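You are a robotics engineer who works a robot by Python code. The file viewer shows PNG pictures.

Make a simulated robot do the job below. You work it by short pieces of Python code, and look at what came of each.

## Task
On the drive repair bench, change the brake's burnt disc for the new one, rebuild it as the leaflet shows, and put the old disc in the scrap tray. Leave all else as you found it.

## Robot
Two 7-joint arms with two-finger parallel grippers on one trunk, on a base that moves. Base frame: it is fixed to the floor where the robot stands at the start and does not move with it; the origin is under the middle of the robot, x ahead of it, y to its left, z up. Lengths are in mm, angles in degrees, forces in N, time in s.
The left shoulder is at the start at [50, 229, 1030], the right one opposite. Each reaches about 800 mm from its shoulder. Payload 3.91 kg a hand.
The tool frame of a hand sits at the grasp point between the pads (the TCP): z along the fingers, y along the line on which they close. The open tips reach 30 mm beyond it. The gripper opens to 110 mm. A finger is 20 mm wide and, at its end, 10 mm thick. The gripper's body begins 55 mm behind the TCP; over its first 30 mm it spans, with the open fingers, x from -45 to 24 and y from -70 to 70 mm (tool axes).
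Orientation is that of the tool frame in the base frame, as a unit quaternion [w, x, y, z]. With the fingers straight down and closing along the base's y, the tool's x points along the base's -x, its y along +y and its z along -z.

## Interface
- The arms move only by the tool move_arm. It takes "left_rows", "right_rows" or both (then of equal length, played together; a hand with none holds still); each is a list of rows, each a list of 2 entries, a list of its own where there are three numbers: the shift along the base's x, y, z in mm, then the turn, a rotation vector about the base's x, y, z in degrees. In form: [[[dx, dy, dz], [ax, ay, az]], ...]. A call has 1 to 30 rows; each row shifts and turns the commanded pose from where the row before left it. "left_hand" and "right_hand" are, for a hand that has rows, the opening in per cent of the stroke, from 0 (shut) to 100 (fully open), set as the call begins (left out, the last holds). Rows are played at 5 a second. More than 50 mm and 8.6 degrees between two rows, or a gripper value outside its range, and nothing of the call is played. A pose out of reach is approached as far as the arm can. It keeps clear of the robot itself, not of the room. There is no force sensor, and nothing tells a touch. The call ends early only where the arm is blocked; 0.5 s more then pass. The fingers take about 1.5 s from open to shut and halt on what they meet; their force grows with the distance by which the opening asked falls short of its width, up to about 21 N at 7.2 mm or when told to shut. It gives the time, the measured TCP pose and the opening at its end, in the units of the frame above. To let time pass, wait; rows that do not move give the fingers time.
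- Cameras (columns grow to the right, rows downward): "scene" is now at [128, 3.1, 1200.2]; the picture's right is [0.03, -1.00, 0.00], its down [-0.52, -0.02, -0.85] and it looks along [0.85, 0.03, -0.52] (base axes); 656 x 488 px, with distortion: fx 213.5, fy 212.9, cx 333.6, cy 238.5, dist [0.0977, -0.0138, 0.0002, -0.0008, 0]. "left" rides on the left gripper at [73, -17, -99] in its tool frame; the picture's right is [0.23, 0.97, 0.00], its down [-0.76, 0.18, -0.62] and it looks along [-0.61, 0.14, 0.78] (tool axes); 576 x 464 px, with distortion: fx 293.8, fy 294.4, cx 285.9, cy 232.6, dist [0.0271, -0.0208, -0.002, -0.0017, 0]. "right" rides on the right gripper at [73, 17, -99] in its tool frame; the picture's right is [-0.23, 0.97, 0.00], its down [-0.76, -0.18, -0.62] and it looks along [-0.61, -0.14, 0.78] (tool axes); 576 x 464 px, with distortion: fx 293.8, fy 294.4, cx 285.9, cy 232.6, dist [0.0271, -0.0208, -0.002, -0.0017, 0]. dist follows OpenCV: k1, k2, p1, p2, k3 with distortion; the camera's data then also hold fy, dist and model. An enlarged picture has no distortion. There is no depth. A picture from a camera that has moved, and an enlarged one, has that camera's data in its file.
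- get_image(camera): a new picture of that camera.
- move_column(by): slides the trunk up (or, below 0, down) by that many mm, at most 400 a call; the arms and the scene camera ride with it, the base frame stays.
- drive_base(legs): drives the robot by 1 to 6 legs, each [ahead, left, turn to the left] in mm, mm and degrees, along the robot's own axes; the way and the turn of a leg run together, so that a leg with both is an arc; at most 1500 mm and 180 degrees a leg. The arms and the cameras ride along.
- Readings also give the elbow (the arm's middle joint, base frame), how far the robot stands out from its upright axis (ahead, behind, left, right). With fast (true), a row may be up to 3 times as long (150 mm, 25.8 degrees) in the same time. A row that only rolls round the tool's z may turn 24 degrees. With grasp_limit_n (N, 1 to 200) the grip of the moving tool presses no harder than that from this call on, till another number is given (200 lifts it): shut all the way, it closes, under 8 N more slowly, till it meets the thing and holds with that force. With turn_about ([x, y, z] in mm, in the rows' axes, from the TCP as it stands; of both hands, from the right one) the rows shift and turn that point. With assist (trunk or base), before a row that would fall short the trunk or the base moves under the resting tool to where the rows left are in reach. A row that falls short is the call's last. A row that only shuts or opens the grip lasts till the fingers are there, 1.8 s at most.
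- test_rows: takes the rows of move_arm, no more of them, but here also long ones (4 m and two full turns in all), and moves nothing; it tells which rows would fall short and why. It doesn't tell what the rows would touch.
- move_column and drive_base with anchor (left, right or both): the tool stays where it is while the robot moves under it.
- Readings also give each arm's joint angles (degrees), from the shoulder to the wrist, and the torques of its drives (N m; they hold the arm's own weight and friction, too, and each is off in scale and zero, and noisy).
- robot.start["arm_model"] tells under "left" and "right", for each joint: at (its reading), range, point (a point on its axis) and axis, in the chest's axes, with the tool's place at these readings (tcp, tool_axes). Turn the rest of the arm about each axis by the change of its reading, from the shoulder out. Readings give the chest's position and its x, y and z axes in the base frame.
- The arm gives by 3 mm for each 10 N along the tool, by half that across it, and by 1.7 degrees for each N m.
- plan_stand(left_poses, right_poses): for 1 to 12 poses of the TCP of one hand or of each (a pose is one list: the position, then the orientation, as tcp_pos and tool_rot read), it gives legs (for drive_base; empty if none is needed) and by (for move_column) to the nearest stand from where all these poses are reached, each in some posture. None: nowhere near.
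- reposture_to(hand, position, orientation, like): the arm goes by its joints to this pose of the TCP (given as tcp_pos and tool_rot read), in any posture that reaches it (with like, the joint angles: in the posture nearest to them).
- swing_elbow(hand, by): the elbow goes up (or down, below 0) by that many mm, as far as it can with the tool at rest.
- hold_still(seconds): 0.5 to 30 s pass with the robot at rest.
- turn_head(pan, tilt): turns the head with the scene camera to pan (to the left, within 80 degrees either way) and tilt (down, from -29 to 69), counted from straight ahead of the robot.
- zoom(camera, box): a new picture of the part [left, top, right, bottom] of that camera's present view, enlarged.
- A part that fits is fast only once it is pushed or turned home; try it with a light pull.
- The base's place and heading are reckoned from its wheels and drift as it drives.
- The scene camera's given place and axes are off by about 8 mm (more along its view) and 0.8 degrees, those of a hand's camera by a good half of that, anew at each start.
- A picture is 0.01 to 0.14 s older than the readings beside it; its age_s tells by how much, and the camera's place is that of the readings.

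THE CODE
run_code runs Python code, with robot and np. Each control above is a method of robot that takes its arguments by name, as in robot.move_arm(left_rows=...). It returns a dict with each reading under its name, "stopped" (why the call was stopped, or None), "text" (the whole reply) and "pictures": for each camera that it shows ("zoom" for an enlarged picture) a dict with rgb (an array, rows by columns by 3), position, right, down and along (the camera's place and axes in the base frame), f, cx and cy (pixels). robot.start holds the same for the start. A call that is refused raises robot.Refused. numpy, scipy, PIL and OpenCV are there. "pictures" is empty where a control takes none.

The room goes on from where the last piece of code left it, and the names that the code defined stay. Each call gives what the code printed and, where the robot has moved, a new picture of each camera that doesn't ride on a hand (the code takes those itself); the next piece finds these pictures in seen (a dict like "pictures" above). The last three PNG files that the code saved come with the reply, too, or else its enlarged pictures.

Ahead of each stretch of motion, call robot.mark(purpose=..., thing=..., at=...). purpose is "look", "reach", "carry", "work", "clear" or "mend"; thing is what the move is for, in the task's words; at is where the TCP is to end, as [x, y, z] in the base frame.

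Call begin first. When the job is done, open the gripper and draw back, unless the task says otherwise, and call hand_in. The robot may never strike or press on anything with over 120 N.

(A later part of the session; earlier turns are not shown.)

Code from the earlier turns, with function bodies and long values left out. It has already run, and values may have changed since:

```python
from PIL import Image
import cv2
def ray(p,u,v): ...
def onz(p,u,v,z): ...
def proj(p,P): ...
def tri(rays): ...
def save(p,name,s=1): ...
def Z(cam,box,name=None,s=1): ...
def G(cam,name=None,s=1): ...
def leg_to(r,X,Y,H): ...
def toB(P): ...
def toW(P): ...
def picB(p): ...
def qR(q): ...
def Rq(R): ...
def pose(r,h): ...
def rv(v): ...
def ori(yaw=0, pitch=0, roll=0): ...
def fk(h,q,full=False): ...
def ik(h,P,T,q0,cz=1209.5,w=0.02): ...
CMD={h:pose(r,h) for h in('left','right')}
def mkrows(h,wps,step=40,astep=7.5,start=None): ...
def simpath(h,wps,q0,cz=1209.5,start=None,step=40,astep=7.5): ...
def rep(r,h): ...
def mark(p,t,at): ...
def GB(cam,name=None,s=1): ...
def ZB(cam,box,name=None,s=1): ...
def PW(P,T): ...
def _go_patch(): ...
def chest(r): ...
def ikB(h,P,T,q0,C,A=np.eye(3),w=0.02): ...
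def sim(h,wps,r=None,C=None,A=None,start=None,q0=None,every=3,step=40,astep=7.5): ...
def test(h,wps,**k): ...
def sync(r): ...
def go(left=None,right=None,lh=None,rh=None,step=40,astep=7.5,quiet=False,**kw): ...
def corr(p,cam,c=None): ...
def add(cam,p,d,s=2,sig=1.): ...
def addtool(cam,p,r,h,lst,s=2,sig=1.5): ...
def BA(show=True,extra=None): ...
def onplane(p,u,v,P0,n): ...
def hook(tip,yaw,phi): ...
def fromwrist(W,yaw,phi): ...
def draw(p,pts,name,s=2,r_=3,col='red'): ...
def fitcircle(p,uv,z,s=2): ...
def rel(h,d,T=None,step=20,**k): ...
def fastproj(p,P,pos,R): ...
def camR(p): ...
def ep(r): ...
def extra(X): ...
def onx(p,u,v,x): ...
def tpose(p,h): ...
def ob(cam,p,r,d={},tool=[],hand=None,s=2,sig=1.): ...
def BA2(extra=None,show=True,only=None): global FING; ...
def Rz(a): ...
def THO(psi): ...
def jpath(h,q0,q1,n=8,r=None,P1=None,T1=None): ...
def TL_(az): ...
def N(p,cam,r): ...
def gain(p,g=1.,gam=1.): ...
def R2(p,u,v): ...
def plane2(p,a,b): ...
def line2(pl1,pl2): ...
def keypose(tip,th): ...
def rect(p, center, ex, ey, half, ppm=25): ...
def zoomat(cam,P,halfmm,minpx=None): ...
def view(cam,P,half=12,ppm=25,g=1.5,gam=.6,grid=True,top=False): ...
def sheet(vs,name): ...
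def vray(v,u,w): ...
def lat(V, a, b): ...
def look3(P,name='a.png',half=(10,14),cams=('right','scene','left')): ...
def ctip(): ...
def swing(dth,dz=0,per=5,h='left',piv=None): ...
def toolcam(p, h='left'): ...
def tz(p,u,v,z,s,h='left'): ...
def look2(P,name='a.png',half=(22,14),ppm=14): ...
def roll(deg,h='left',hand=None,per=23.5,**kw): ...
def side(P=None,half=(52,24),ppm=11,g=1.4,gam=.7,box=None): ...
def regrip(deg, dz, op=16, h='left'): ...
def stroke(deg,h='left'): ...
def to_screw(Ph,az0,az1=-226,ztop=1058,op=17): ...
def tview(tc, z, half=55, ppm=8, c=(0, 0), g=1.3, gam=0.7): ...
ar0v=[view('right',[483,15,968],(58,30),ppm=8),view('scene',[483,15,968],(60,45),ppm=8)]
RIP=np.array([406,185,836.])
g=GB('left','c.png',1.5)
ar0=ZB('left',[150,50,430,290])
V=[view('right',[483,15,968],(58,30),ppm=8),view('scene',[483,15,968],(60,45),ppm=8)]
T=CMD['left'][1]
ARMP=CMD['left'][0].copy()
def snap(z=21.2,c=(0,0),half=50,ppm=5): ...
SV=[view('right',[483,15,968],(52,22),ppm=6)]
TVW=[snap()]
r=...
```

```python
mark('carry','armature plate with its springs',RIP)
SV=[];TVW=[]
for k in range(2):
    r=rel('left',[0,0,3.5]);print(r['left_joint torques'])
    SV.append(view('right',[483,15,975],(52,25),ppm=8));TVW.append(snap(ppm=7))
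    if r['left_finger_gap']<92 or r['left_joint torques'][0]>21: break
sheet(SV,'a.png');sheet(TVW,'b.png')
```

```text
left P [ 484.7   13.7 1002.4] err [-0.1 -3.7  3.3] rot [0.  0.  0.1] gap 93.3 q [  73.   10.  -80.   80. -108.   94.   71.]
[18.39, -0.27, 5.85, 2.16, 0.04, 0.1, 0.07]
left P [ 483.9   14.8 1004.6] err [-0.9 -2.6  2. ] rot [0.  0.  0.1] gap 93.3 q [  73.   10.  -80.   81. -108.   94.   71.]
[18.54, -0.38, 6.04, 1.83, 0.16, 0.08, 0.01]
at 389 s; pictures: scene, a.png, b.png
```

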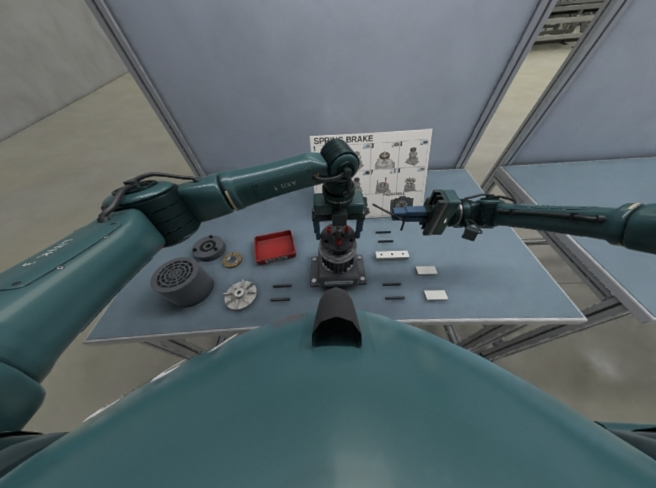

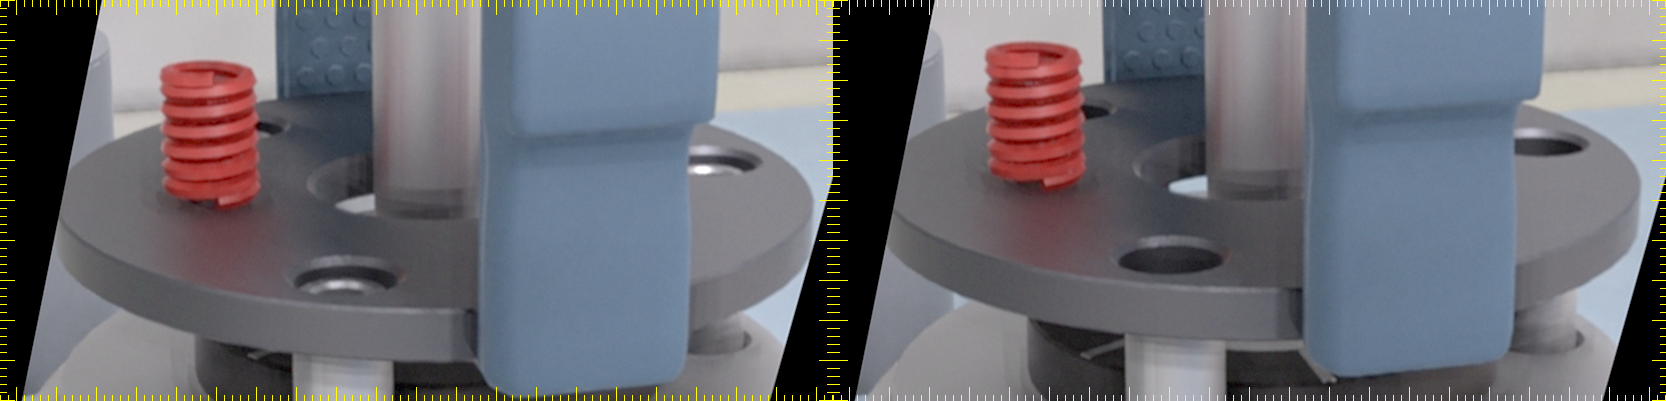

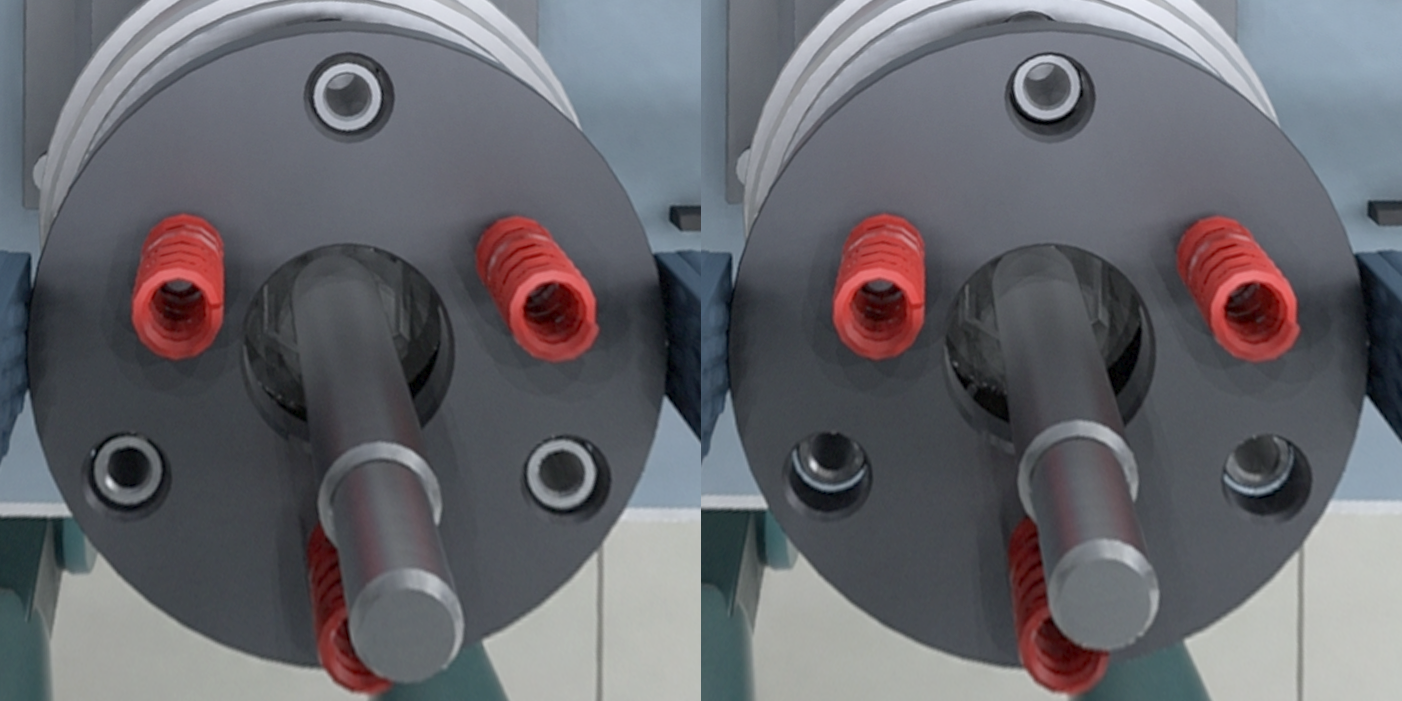

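```python
ARM13=dict(top=TVW[-1],side=SV[-1],cmd=CMD['left'][0].copy(),top9=TVW[0])
P=CMD['left'][0]
r=go(left=[(P+[0,0,8],None,4),(P+[0,0,28],None,10),(np.r_[P[:2],1066],None,14),([478,40,1072],None,13),([445,125,1055],None,26),([412,176,985],None,28),([406,182,890],None,28),([406,182,855],None,16),([406,182,841],None,7)])
print(r['left_joint torques'])
V=[view('scene',[406,182,812],(70,50),ppm=7),snap(half=60,ppm=6)];sheet(V,'a.png')
g=GB('left','b.png',1.5)
```

```text
left P [405.9 177.4 842.9] err [-0.1 -4.6  1.9] rot [0.  0.  0.1] gap 81.2 q [  52.   39.  -86.  100. -122.   77.   67.]
[12.63, 2.68, 4.25, 2.98, 0.08, -0.13, 0.1]
at 395 s; pictures: scene, a.png, b.png
```

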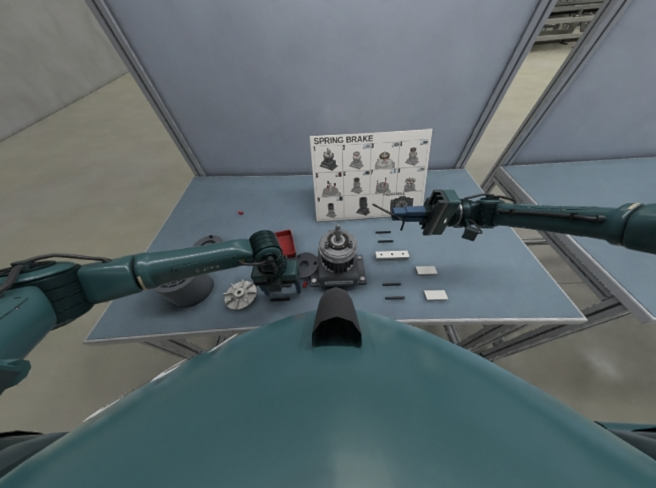

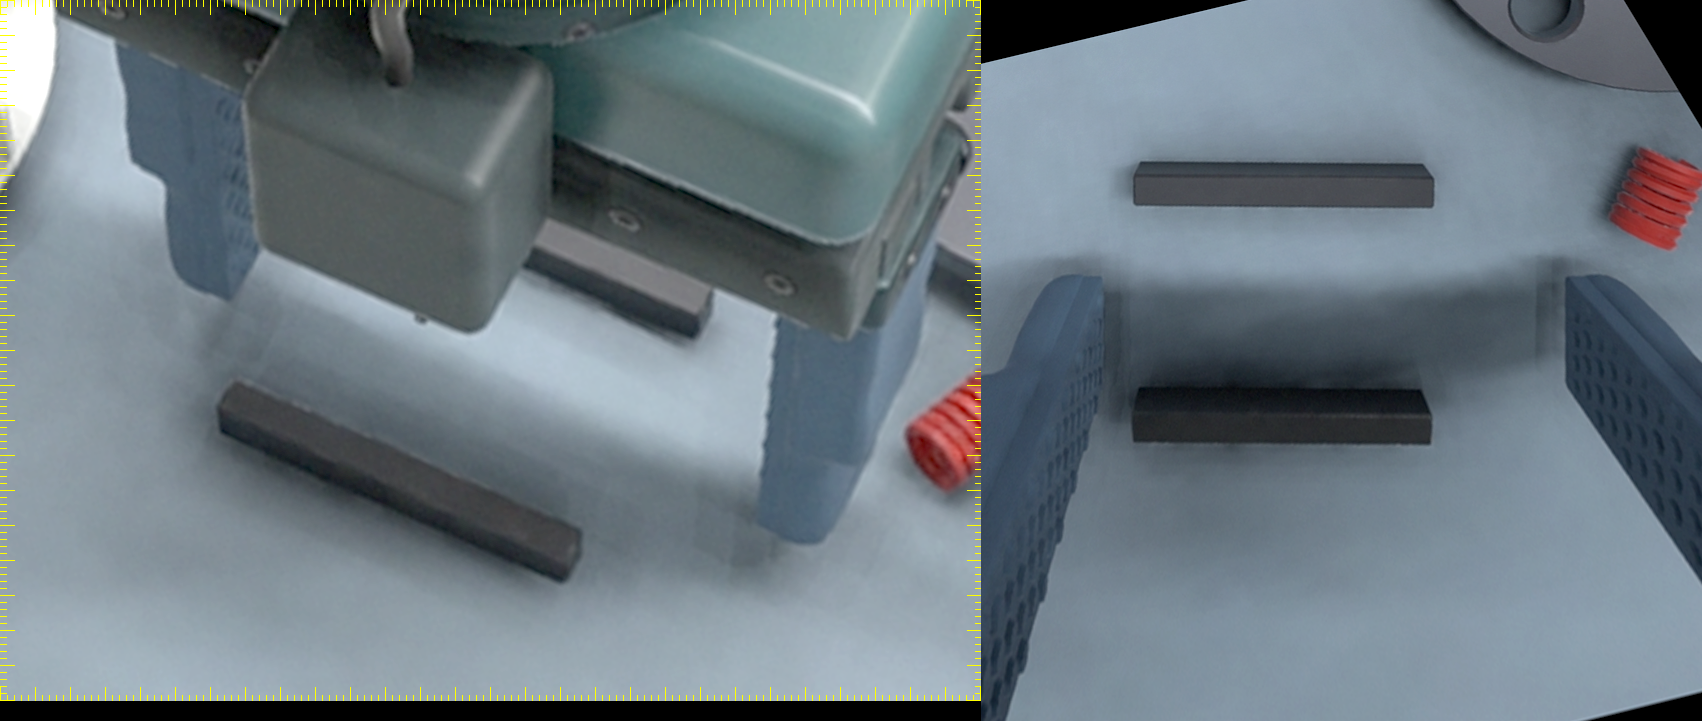

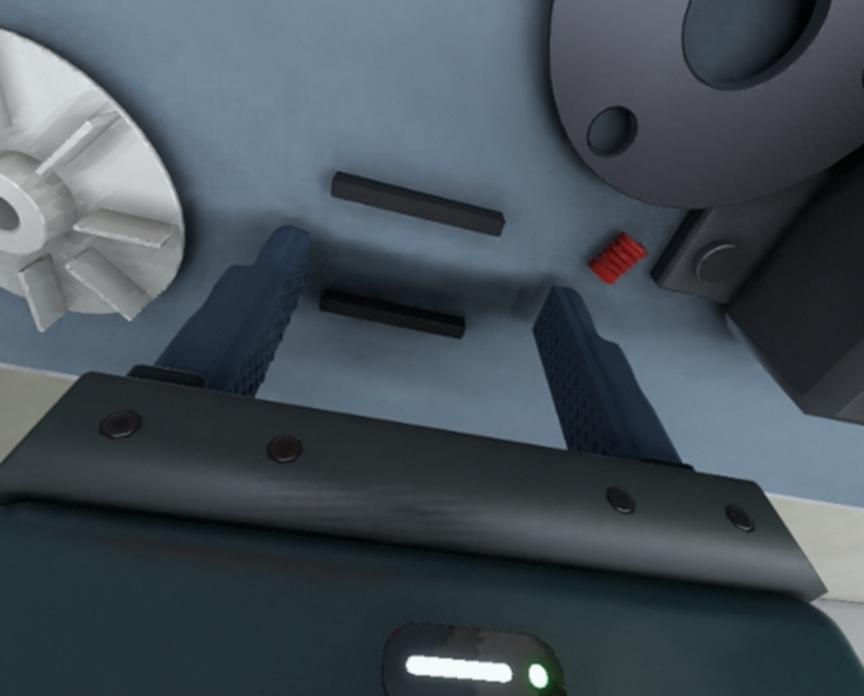

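```python
ZB('scene',[80,160,400,350],'a.png',2.4)
ZB('scene',[270,215,380,305],'b.png',2)
GB('right','c.png',1.8);
```

```text
at 395 s; pictures: a.png, b.png, c.png
```

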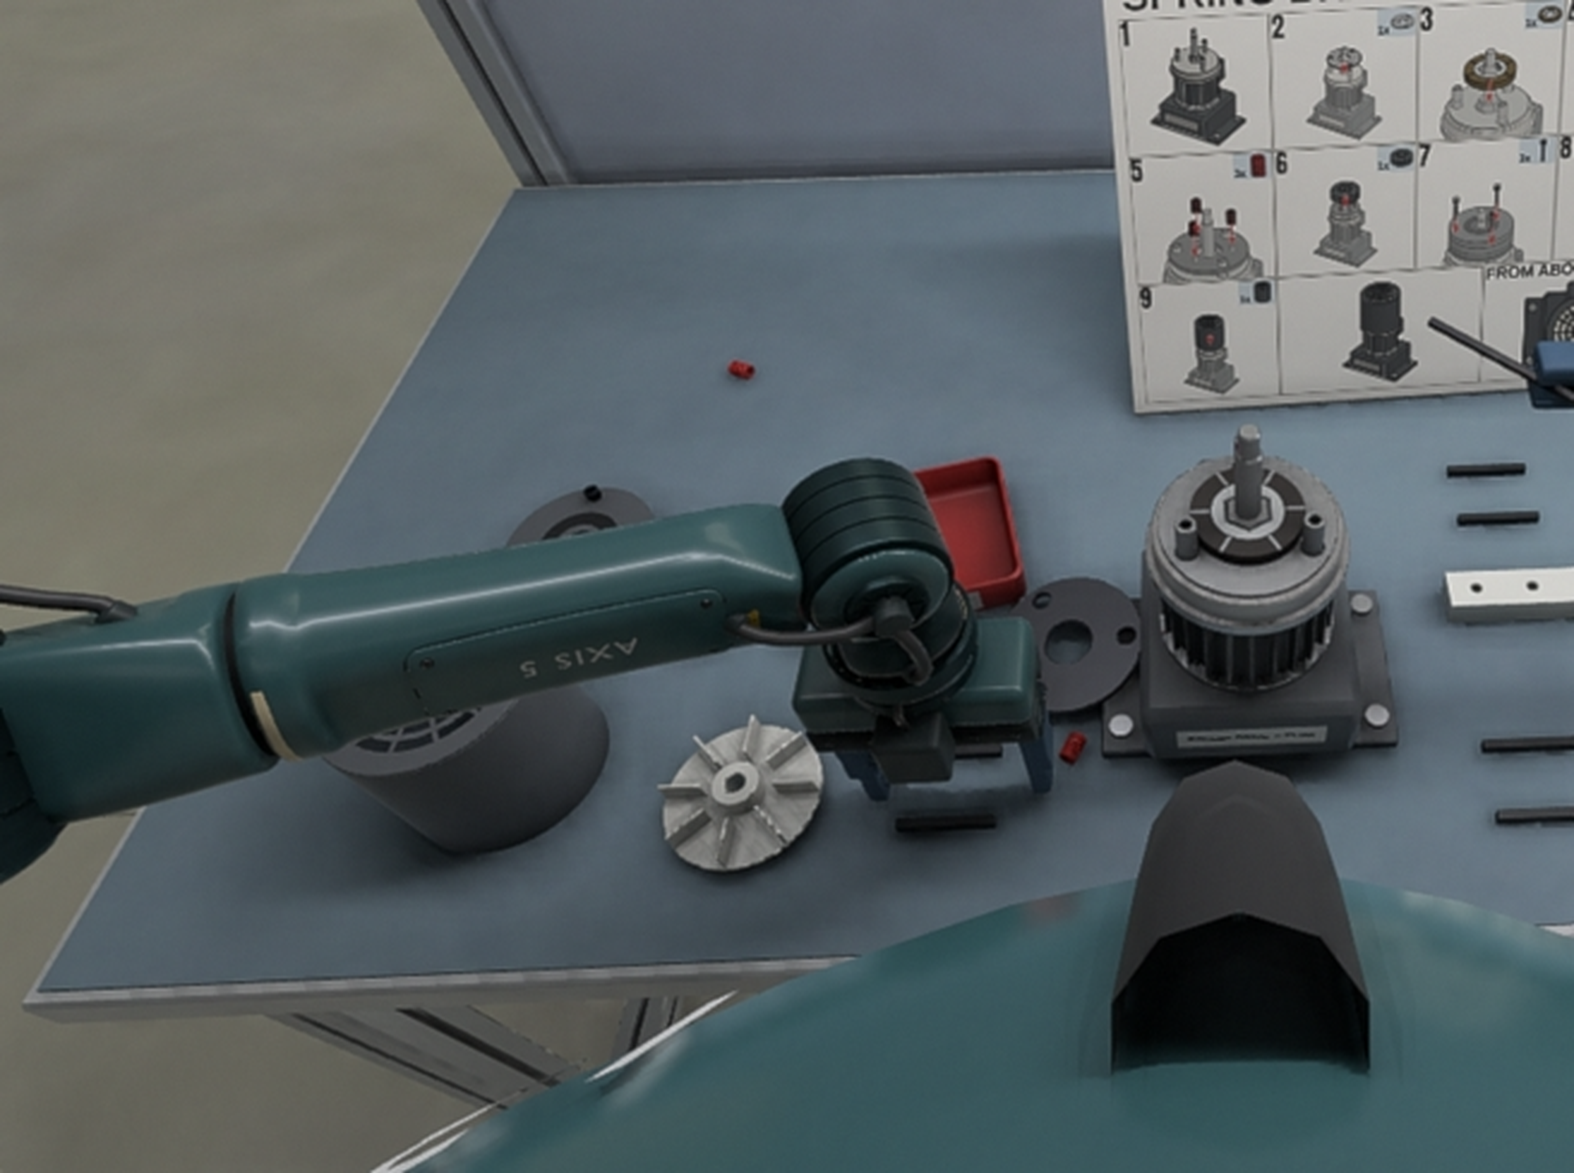

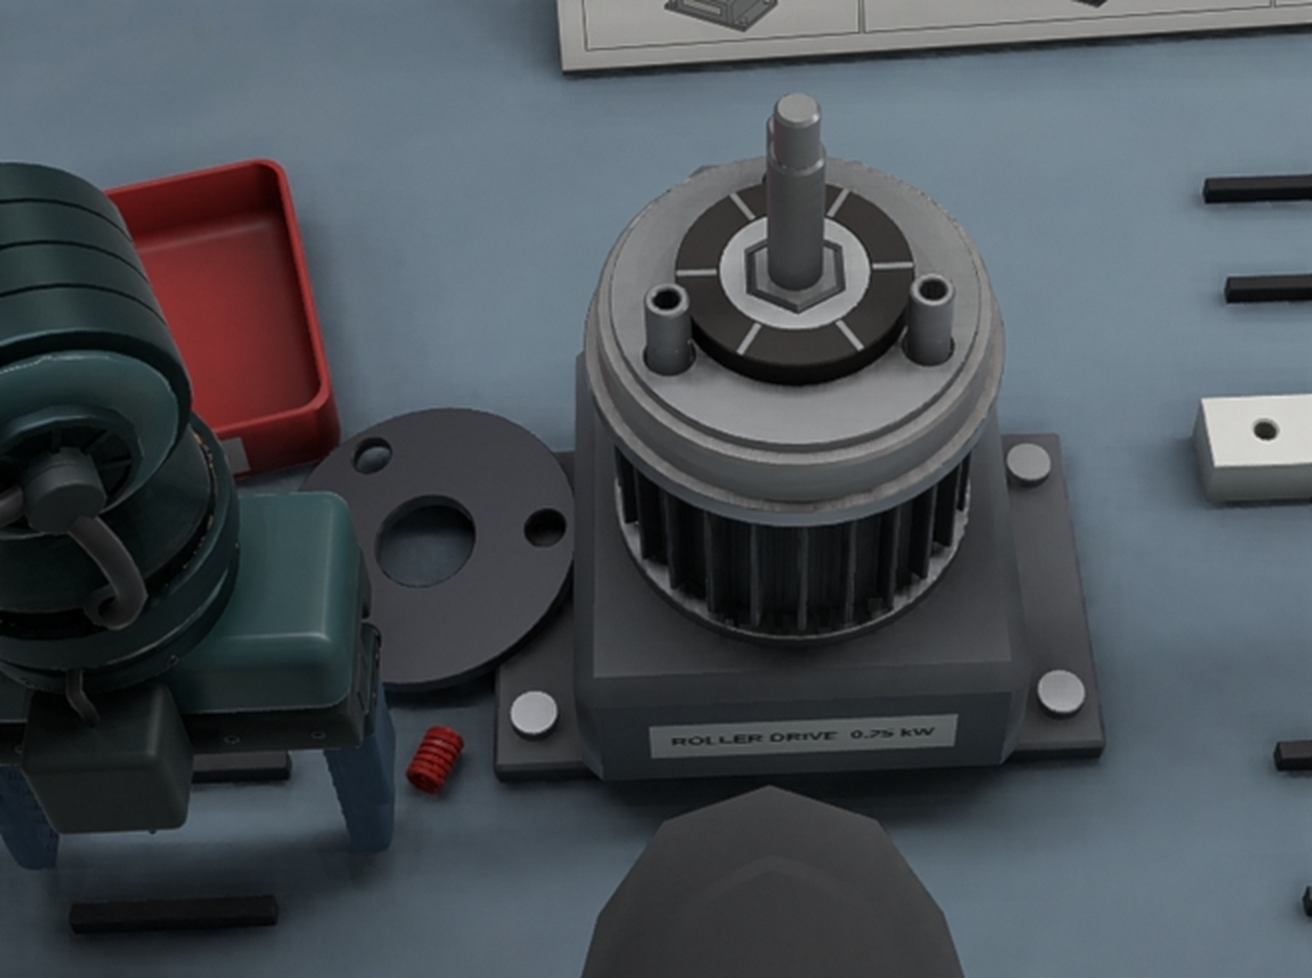

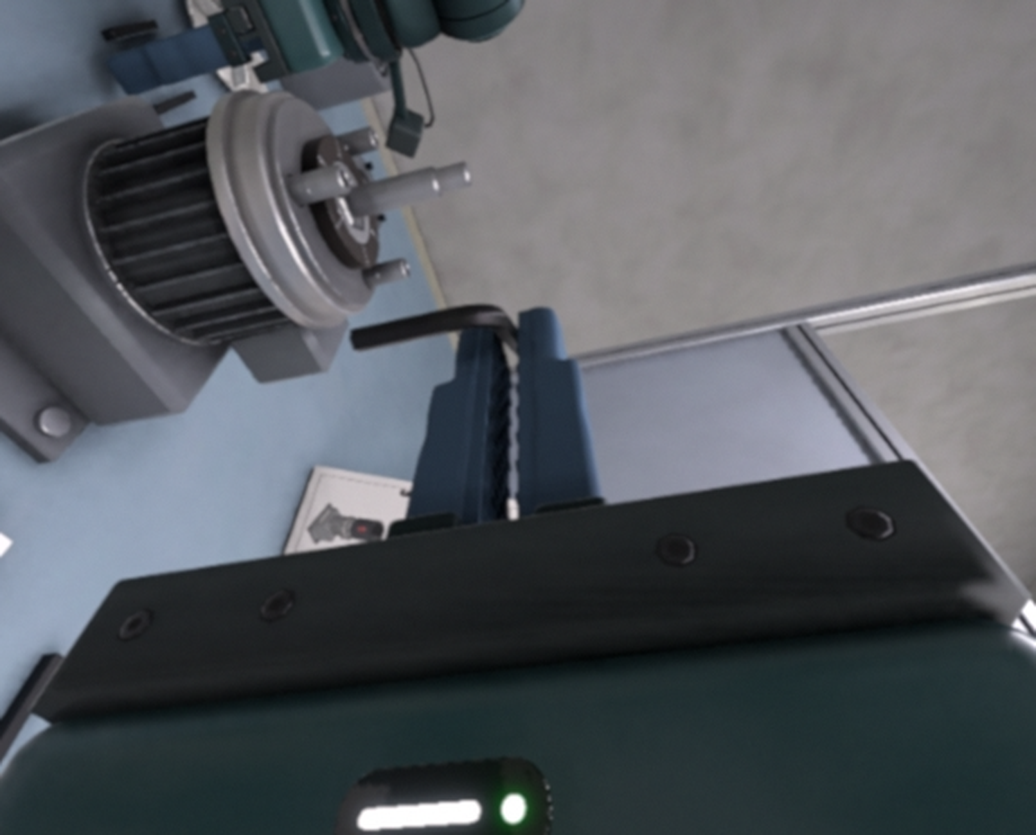

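```python
mark('reach','burnt disc',[484.5,17.5,983])
go(left=[([406,182,900],None,30),([420,170,1000],None,45)],lh=66,quiet=True)
gl1=GB('left','c.png',1.6)
go(left=[([450,110,1062],None,45),([484.5,17.5,1064],None,45)],quiet=True)
ZB('scene',[80,160,400,350],'a.png',2.4)
gl2=GB('left','b.png',1.6)
```

```text
at 398 s; pictures: scene, c.png, a.png, b.png
```

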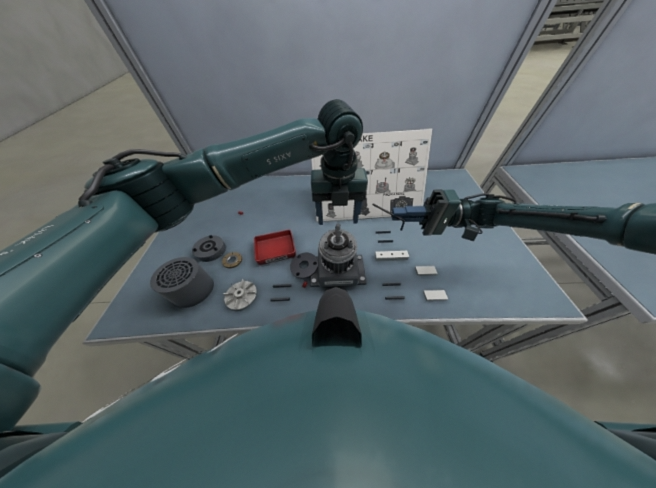

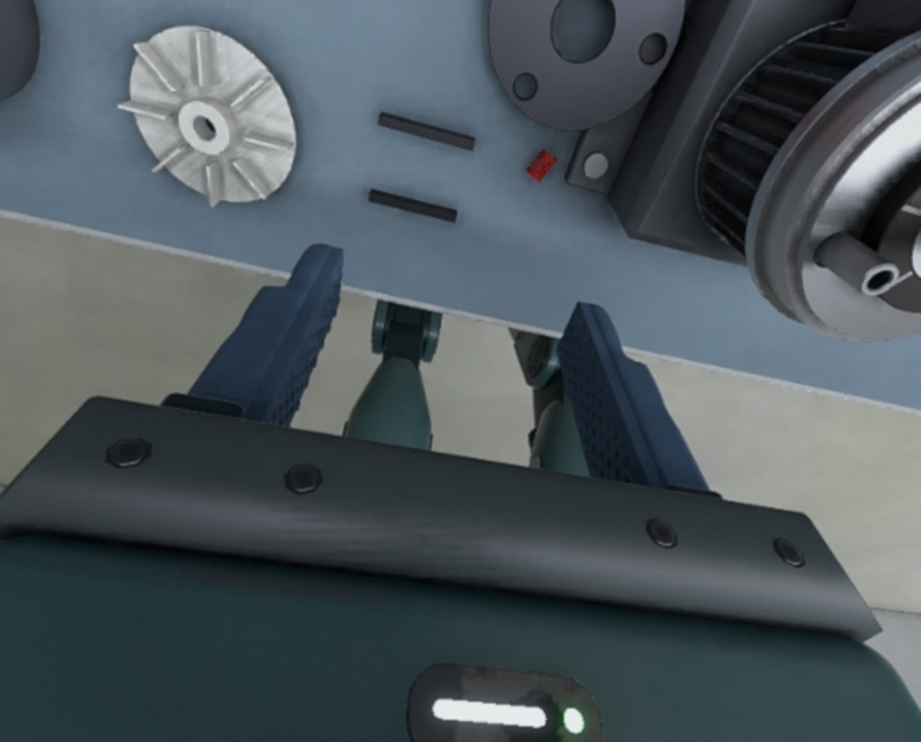

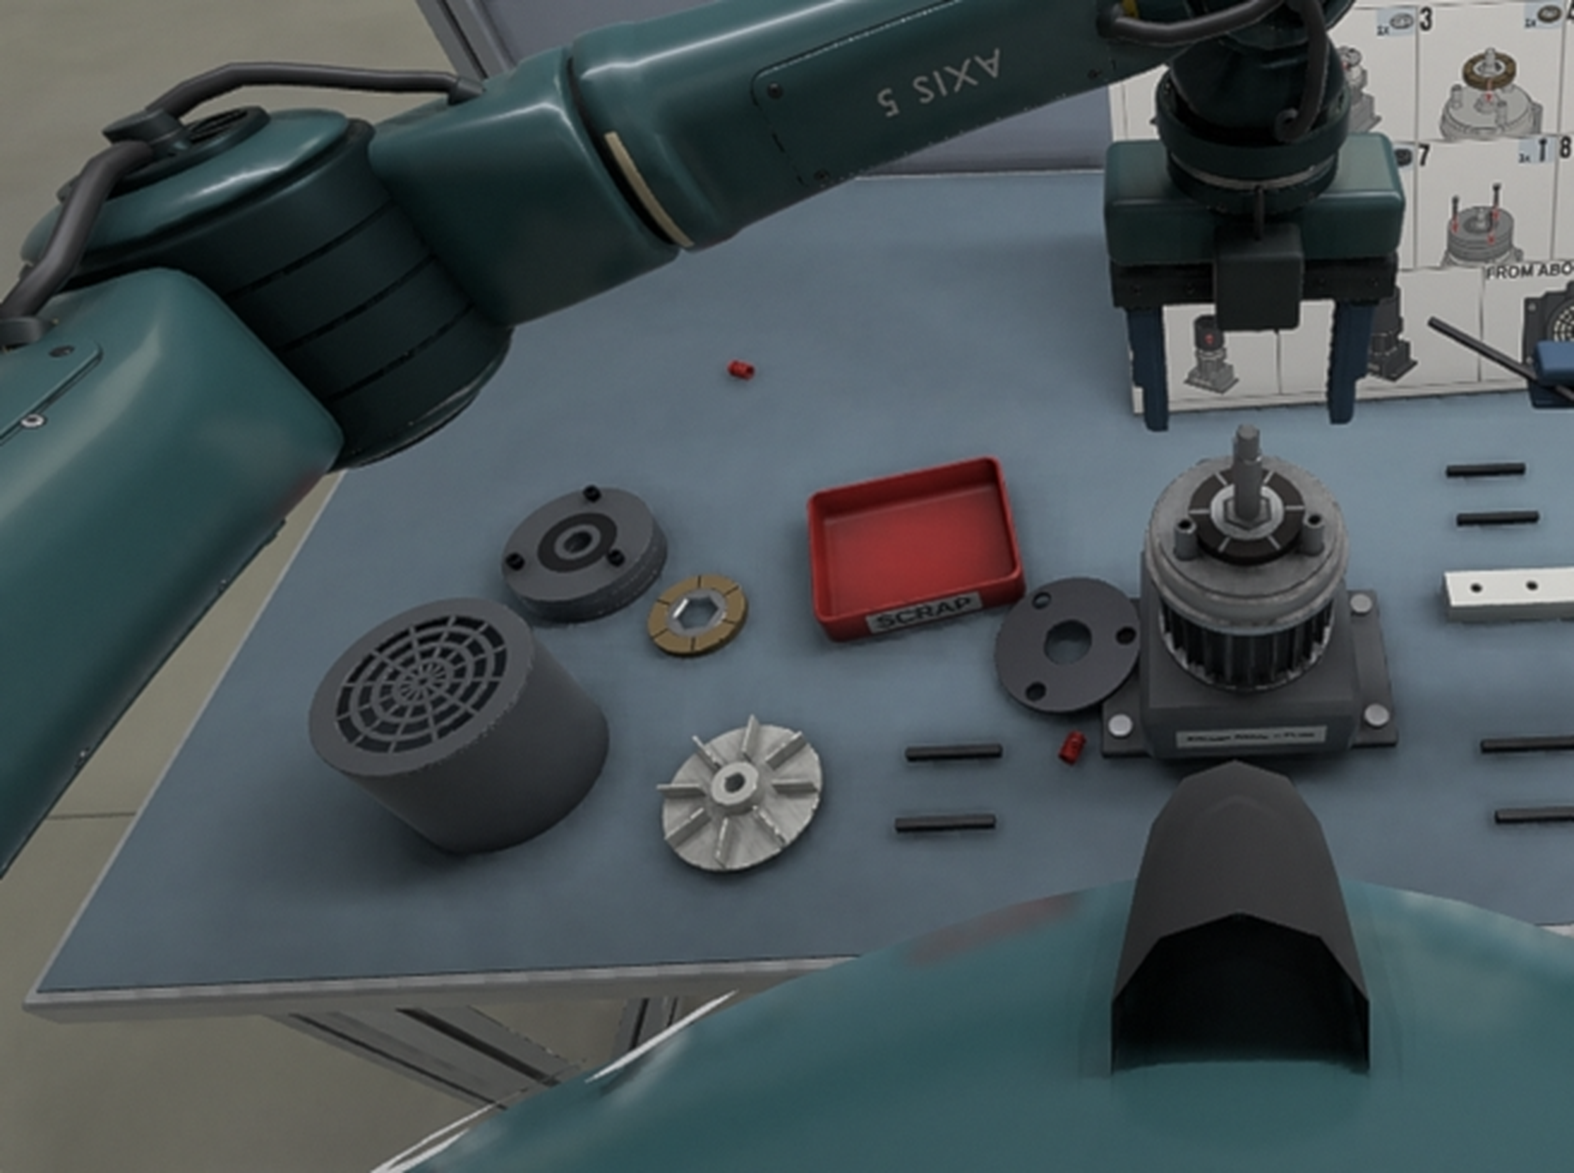

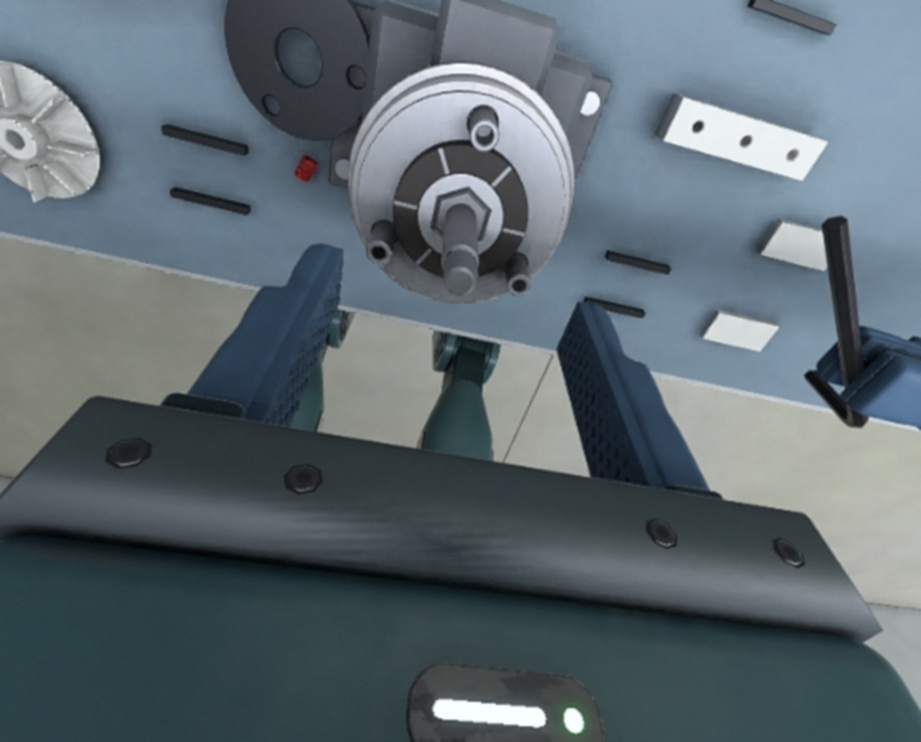

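```python
def redblobs(rgb,minpx=3):
    a=rgb.astype(float);m=(a[...,0]>1.7*a[...,1])&(a[...,0]>1.7*a[...,2])&(a[...,0]>45)
    n,lab,st,c=cv2.connectedComponentsWithStats(m.astype(np.uint8))
    return [(c[i],st[i,4]) for i in range(1,n) if st[i,4]>=minpx]
for cam,(W,H),nx,ny in (('scene',(656,488),4,4),('left',(576,464),3,3),('right',(576,464),3,3)):
    for i in range(nx):
        for j in range(ny):
            box=[int(i*W/nx),int(j*H/ny),int((i+1)*W/nx),int((j+1)*H/ny)]
            p=corr(ZB(cam,box),cam)
            for c,a in redblobs(p['rgb']):
                P=onz(p,c[0],c[1],808)
                print(cam,box,np.round(c),a,'on bench:',np.round(P))
ZB('scene',[330,160,656,400],'a.png',2.2);ZB('scene',[0,250,330,488],'b.png',2);ZB('left',[0,0,290,230],'c.png',2);
```

```text
scene [164, 122, 328, 244] [295. 362.] 188 on bench: [751. 400. 808.]
scene [164, 122, 328, 244] [431. 466.] 6825 on bench: [617. 241. 808.]
scene [164, 244, 328, 366] [422.  30.] 9583 on bench: [559. 239. 808.]
scene [164, 244, 328, 366] [552. 166.] 278 on bench: [431. 117. 808.]
scene [328, 122, 492, 244] [345. 116.] 13 on bench: [1219. -396.  808.]
scene [328, 122, 492, 244] [232. 152.] 8 on bench: [1132. -232.  808.]
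scene [328, 122, 492, 244] [237. 243.] 9 on bench: [ 941. -210.  808.]
scene [328, 122, 492, 244] [336. 244.] 8 on bench: [ 940. -320.  808.]
scene [328, 122, 492, 244] [206. 253.] 8 on bench: [ 923. -172.  808.]
scene [328, 122, 492, 244] [234. 262.] 9 on bench: [ 907. -201.  808.]
scene [328, 122, 492, 244] [ 17. 339.] 9 on bench: [783.  39. 808.]
left [0, 0, 192, 154] [566. 318.] 823 on bench: [428. 120. 808.]
left [192, 0, 384, 154] [  4. 293.] 11 on bench: [438. 116. 808.]
left [192, 0, 384, 154] [  7. 315.] 511 on bench: [430. 114. 808.]
right [192, 154, 384, 309] [ 29. 415.] 28 on bench: [799.  96. 808.]
at 398 s; pictures: a.png, b.png, c.png
```

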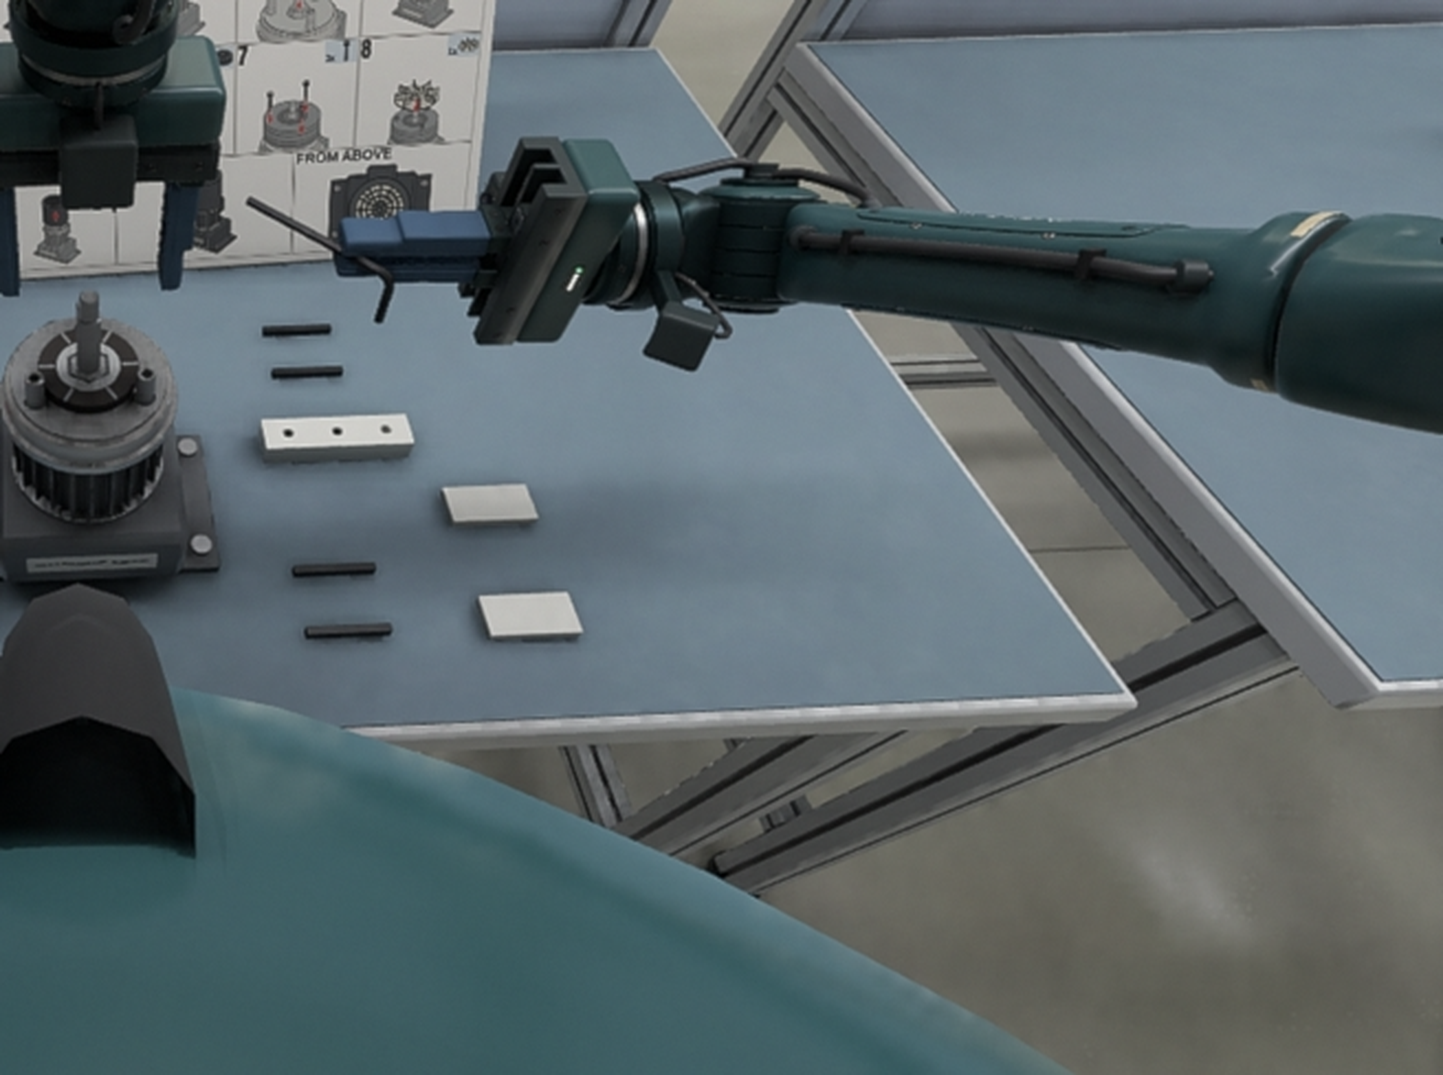

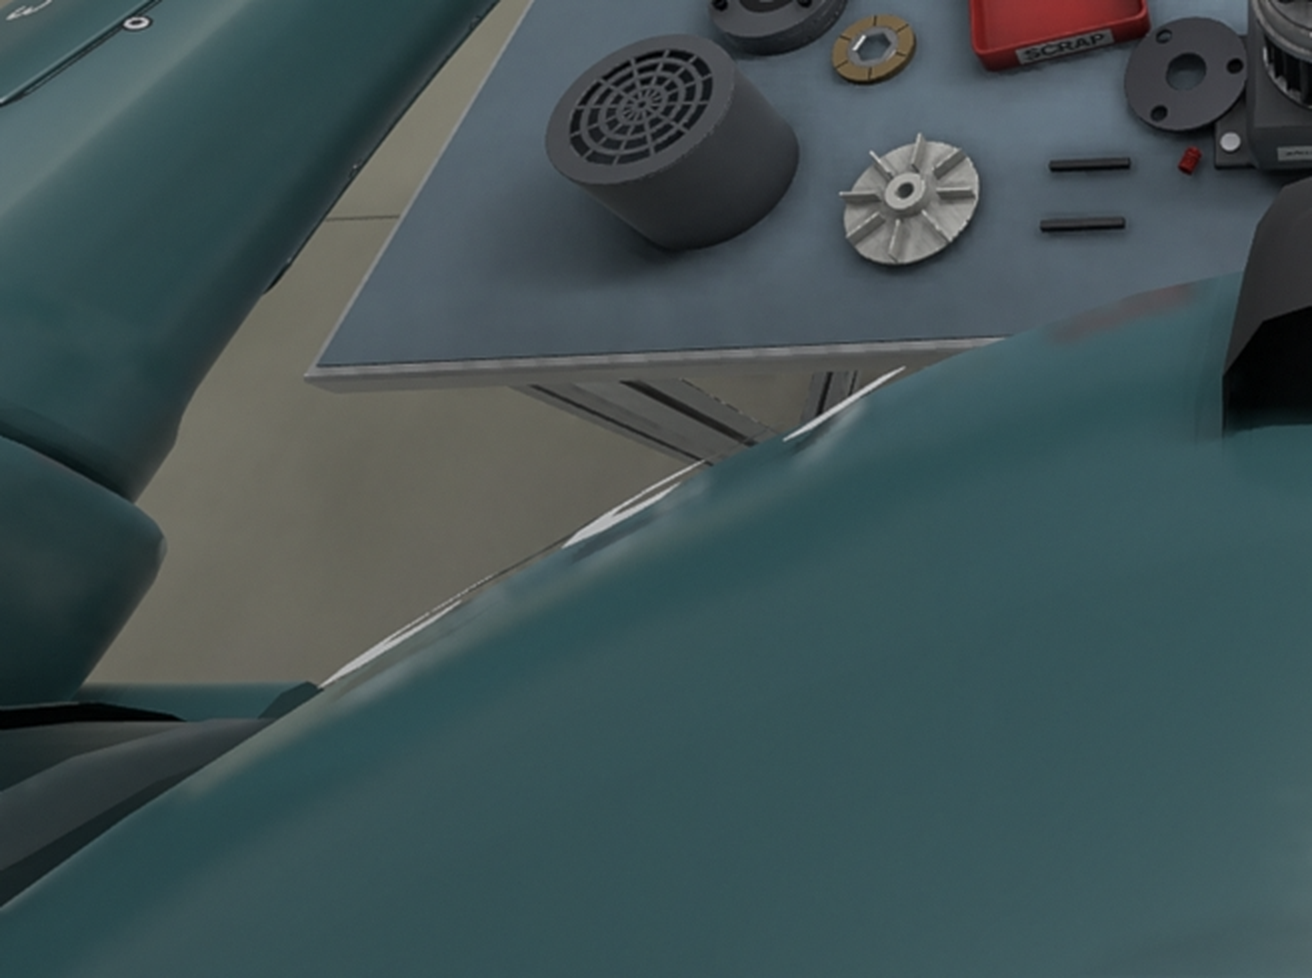

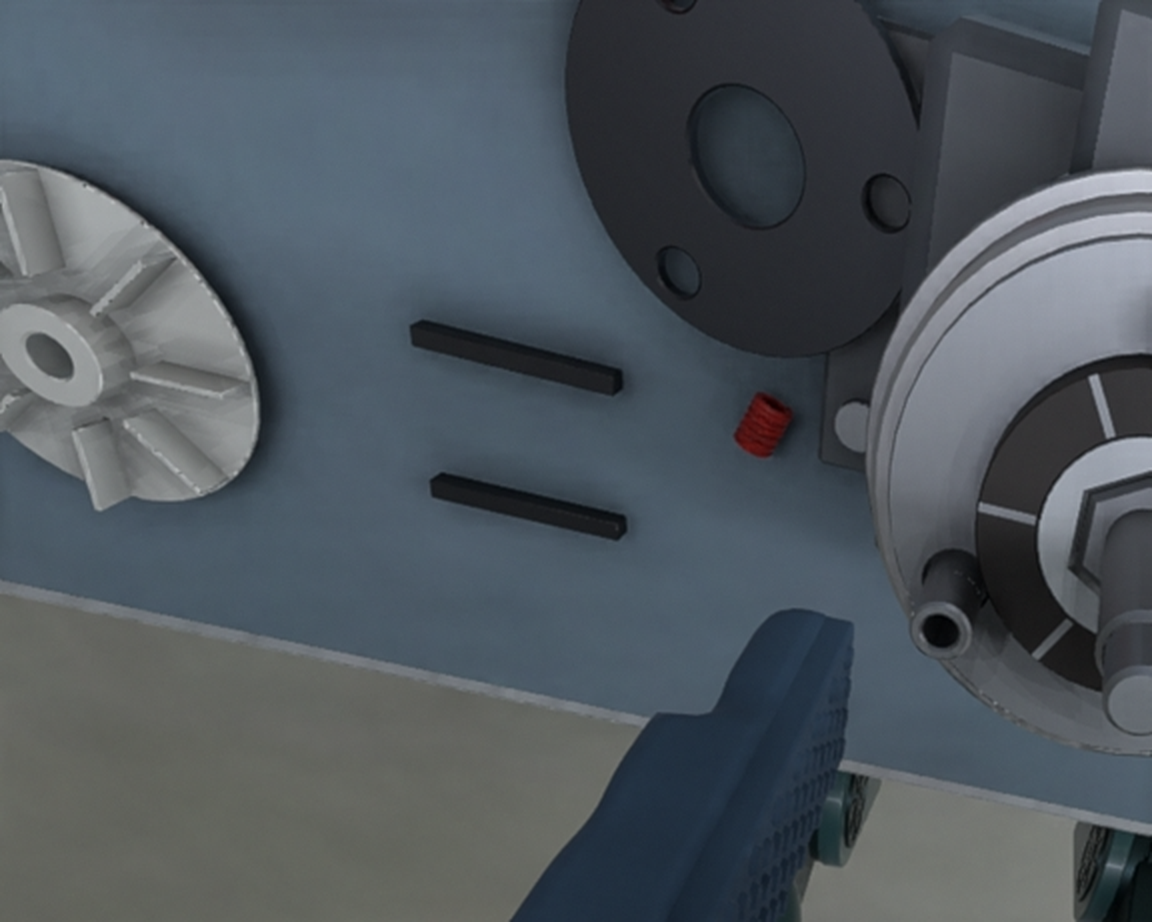

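```python
ZB('left',[130,0,230,80],'c.png',1.5)
go(left=[([484.5,17.5,1020],None,22),([484.5,17.5,997],None,12)])
zl=ZB('left',[150,40,430,270]);tc=toolcam(zl)
Image.fromarray(tview(tc,36.5,half=45,ppm=10)).save('b.png')
V=[view('right',[483,15,962],(55,30),ppm=8),view('scene',[483,15,962],(55,40),ppm=8)];sheet(V,'a.png')
```

```text
left P [483.9  14.5 999.3] err [-0.6 -3.   2.3] rot [0.  0.2 0.1] gap 73.0 q [  72.   10.  -80.   80. -108.   93.   71.]
at 399 s; pictures: scene, c.png, b.png, a.png
```

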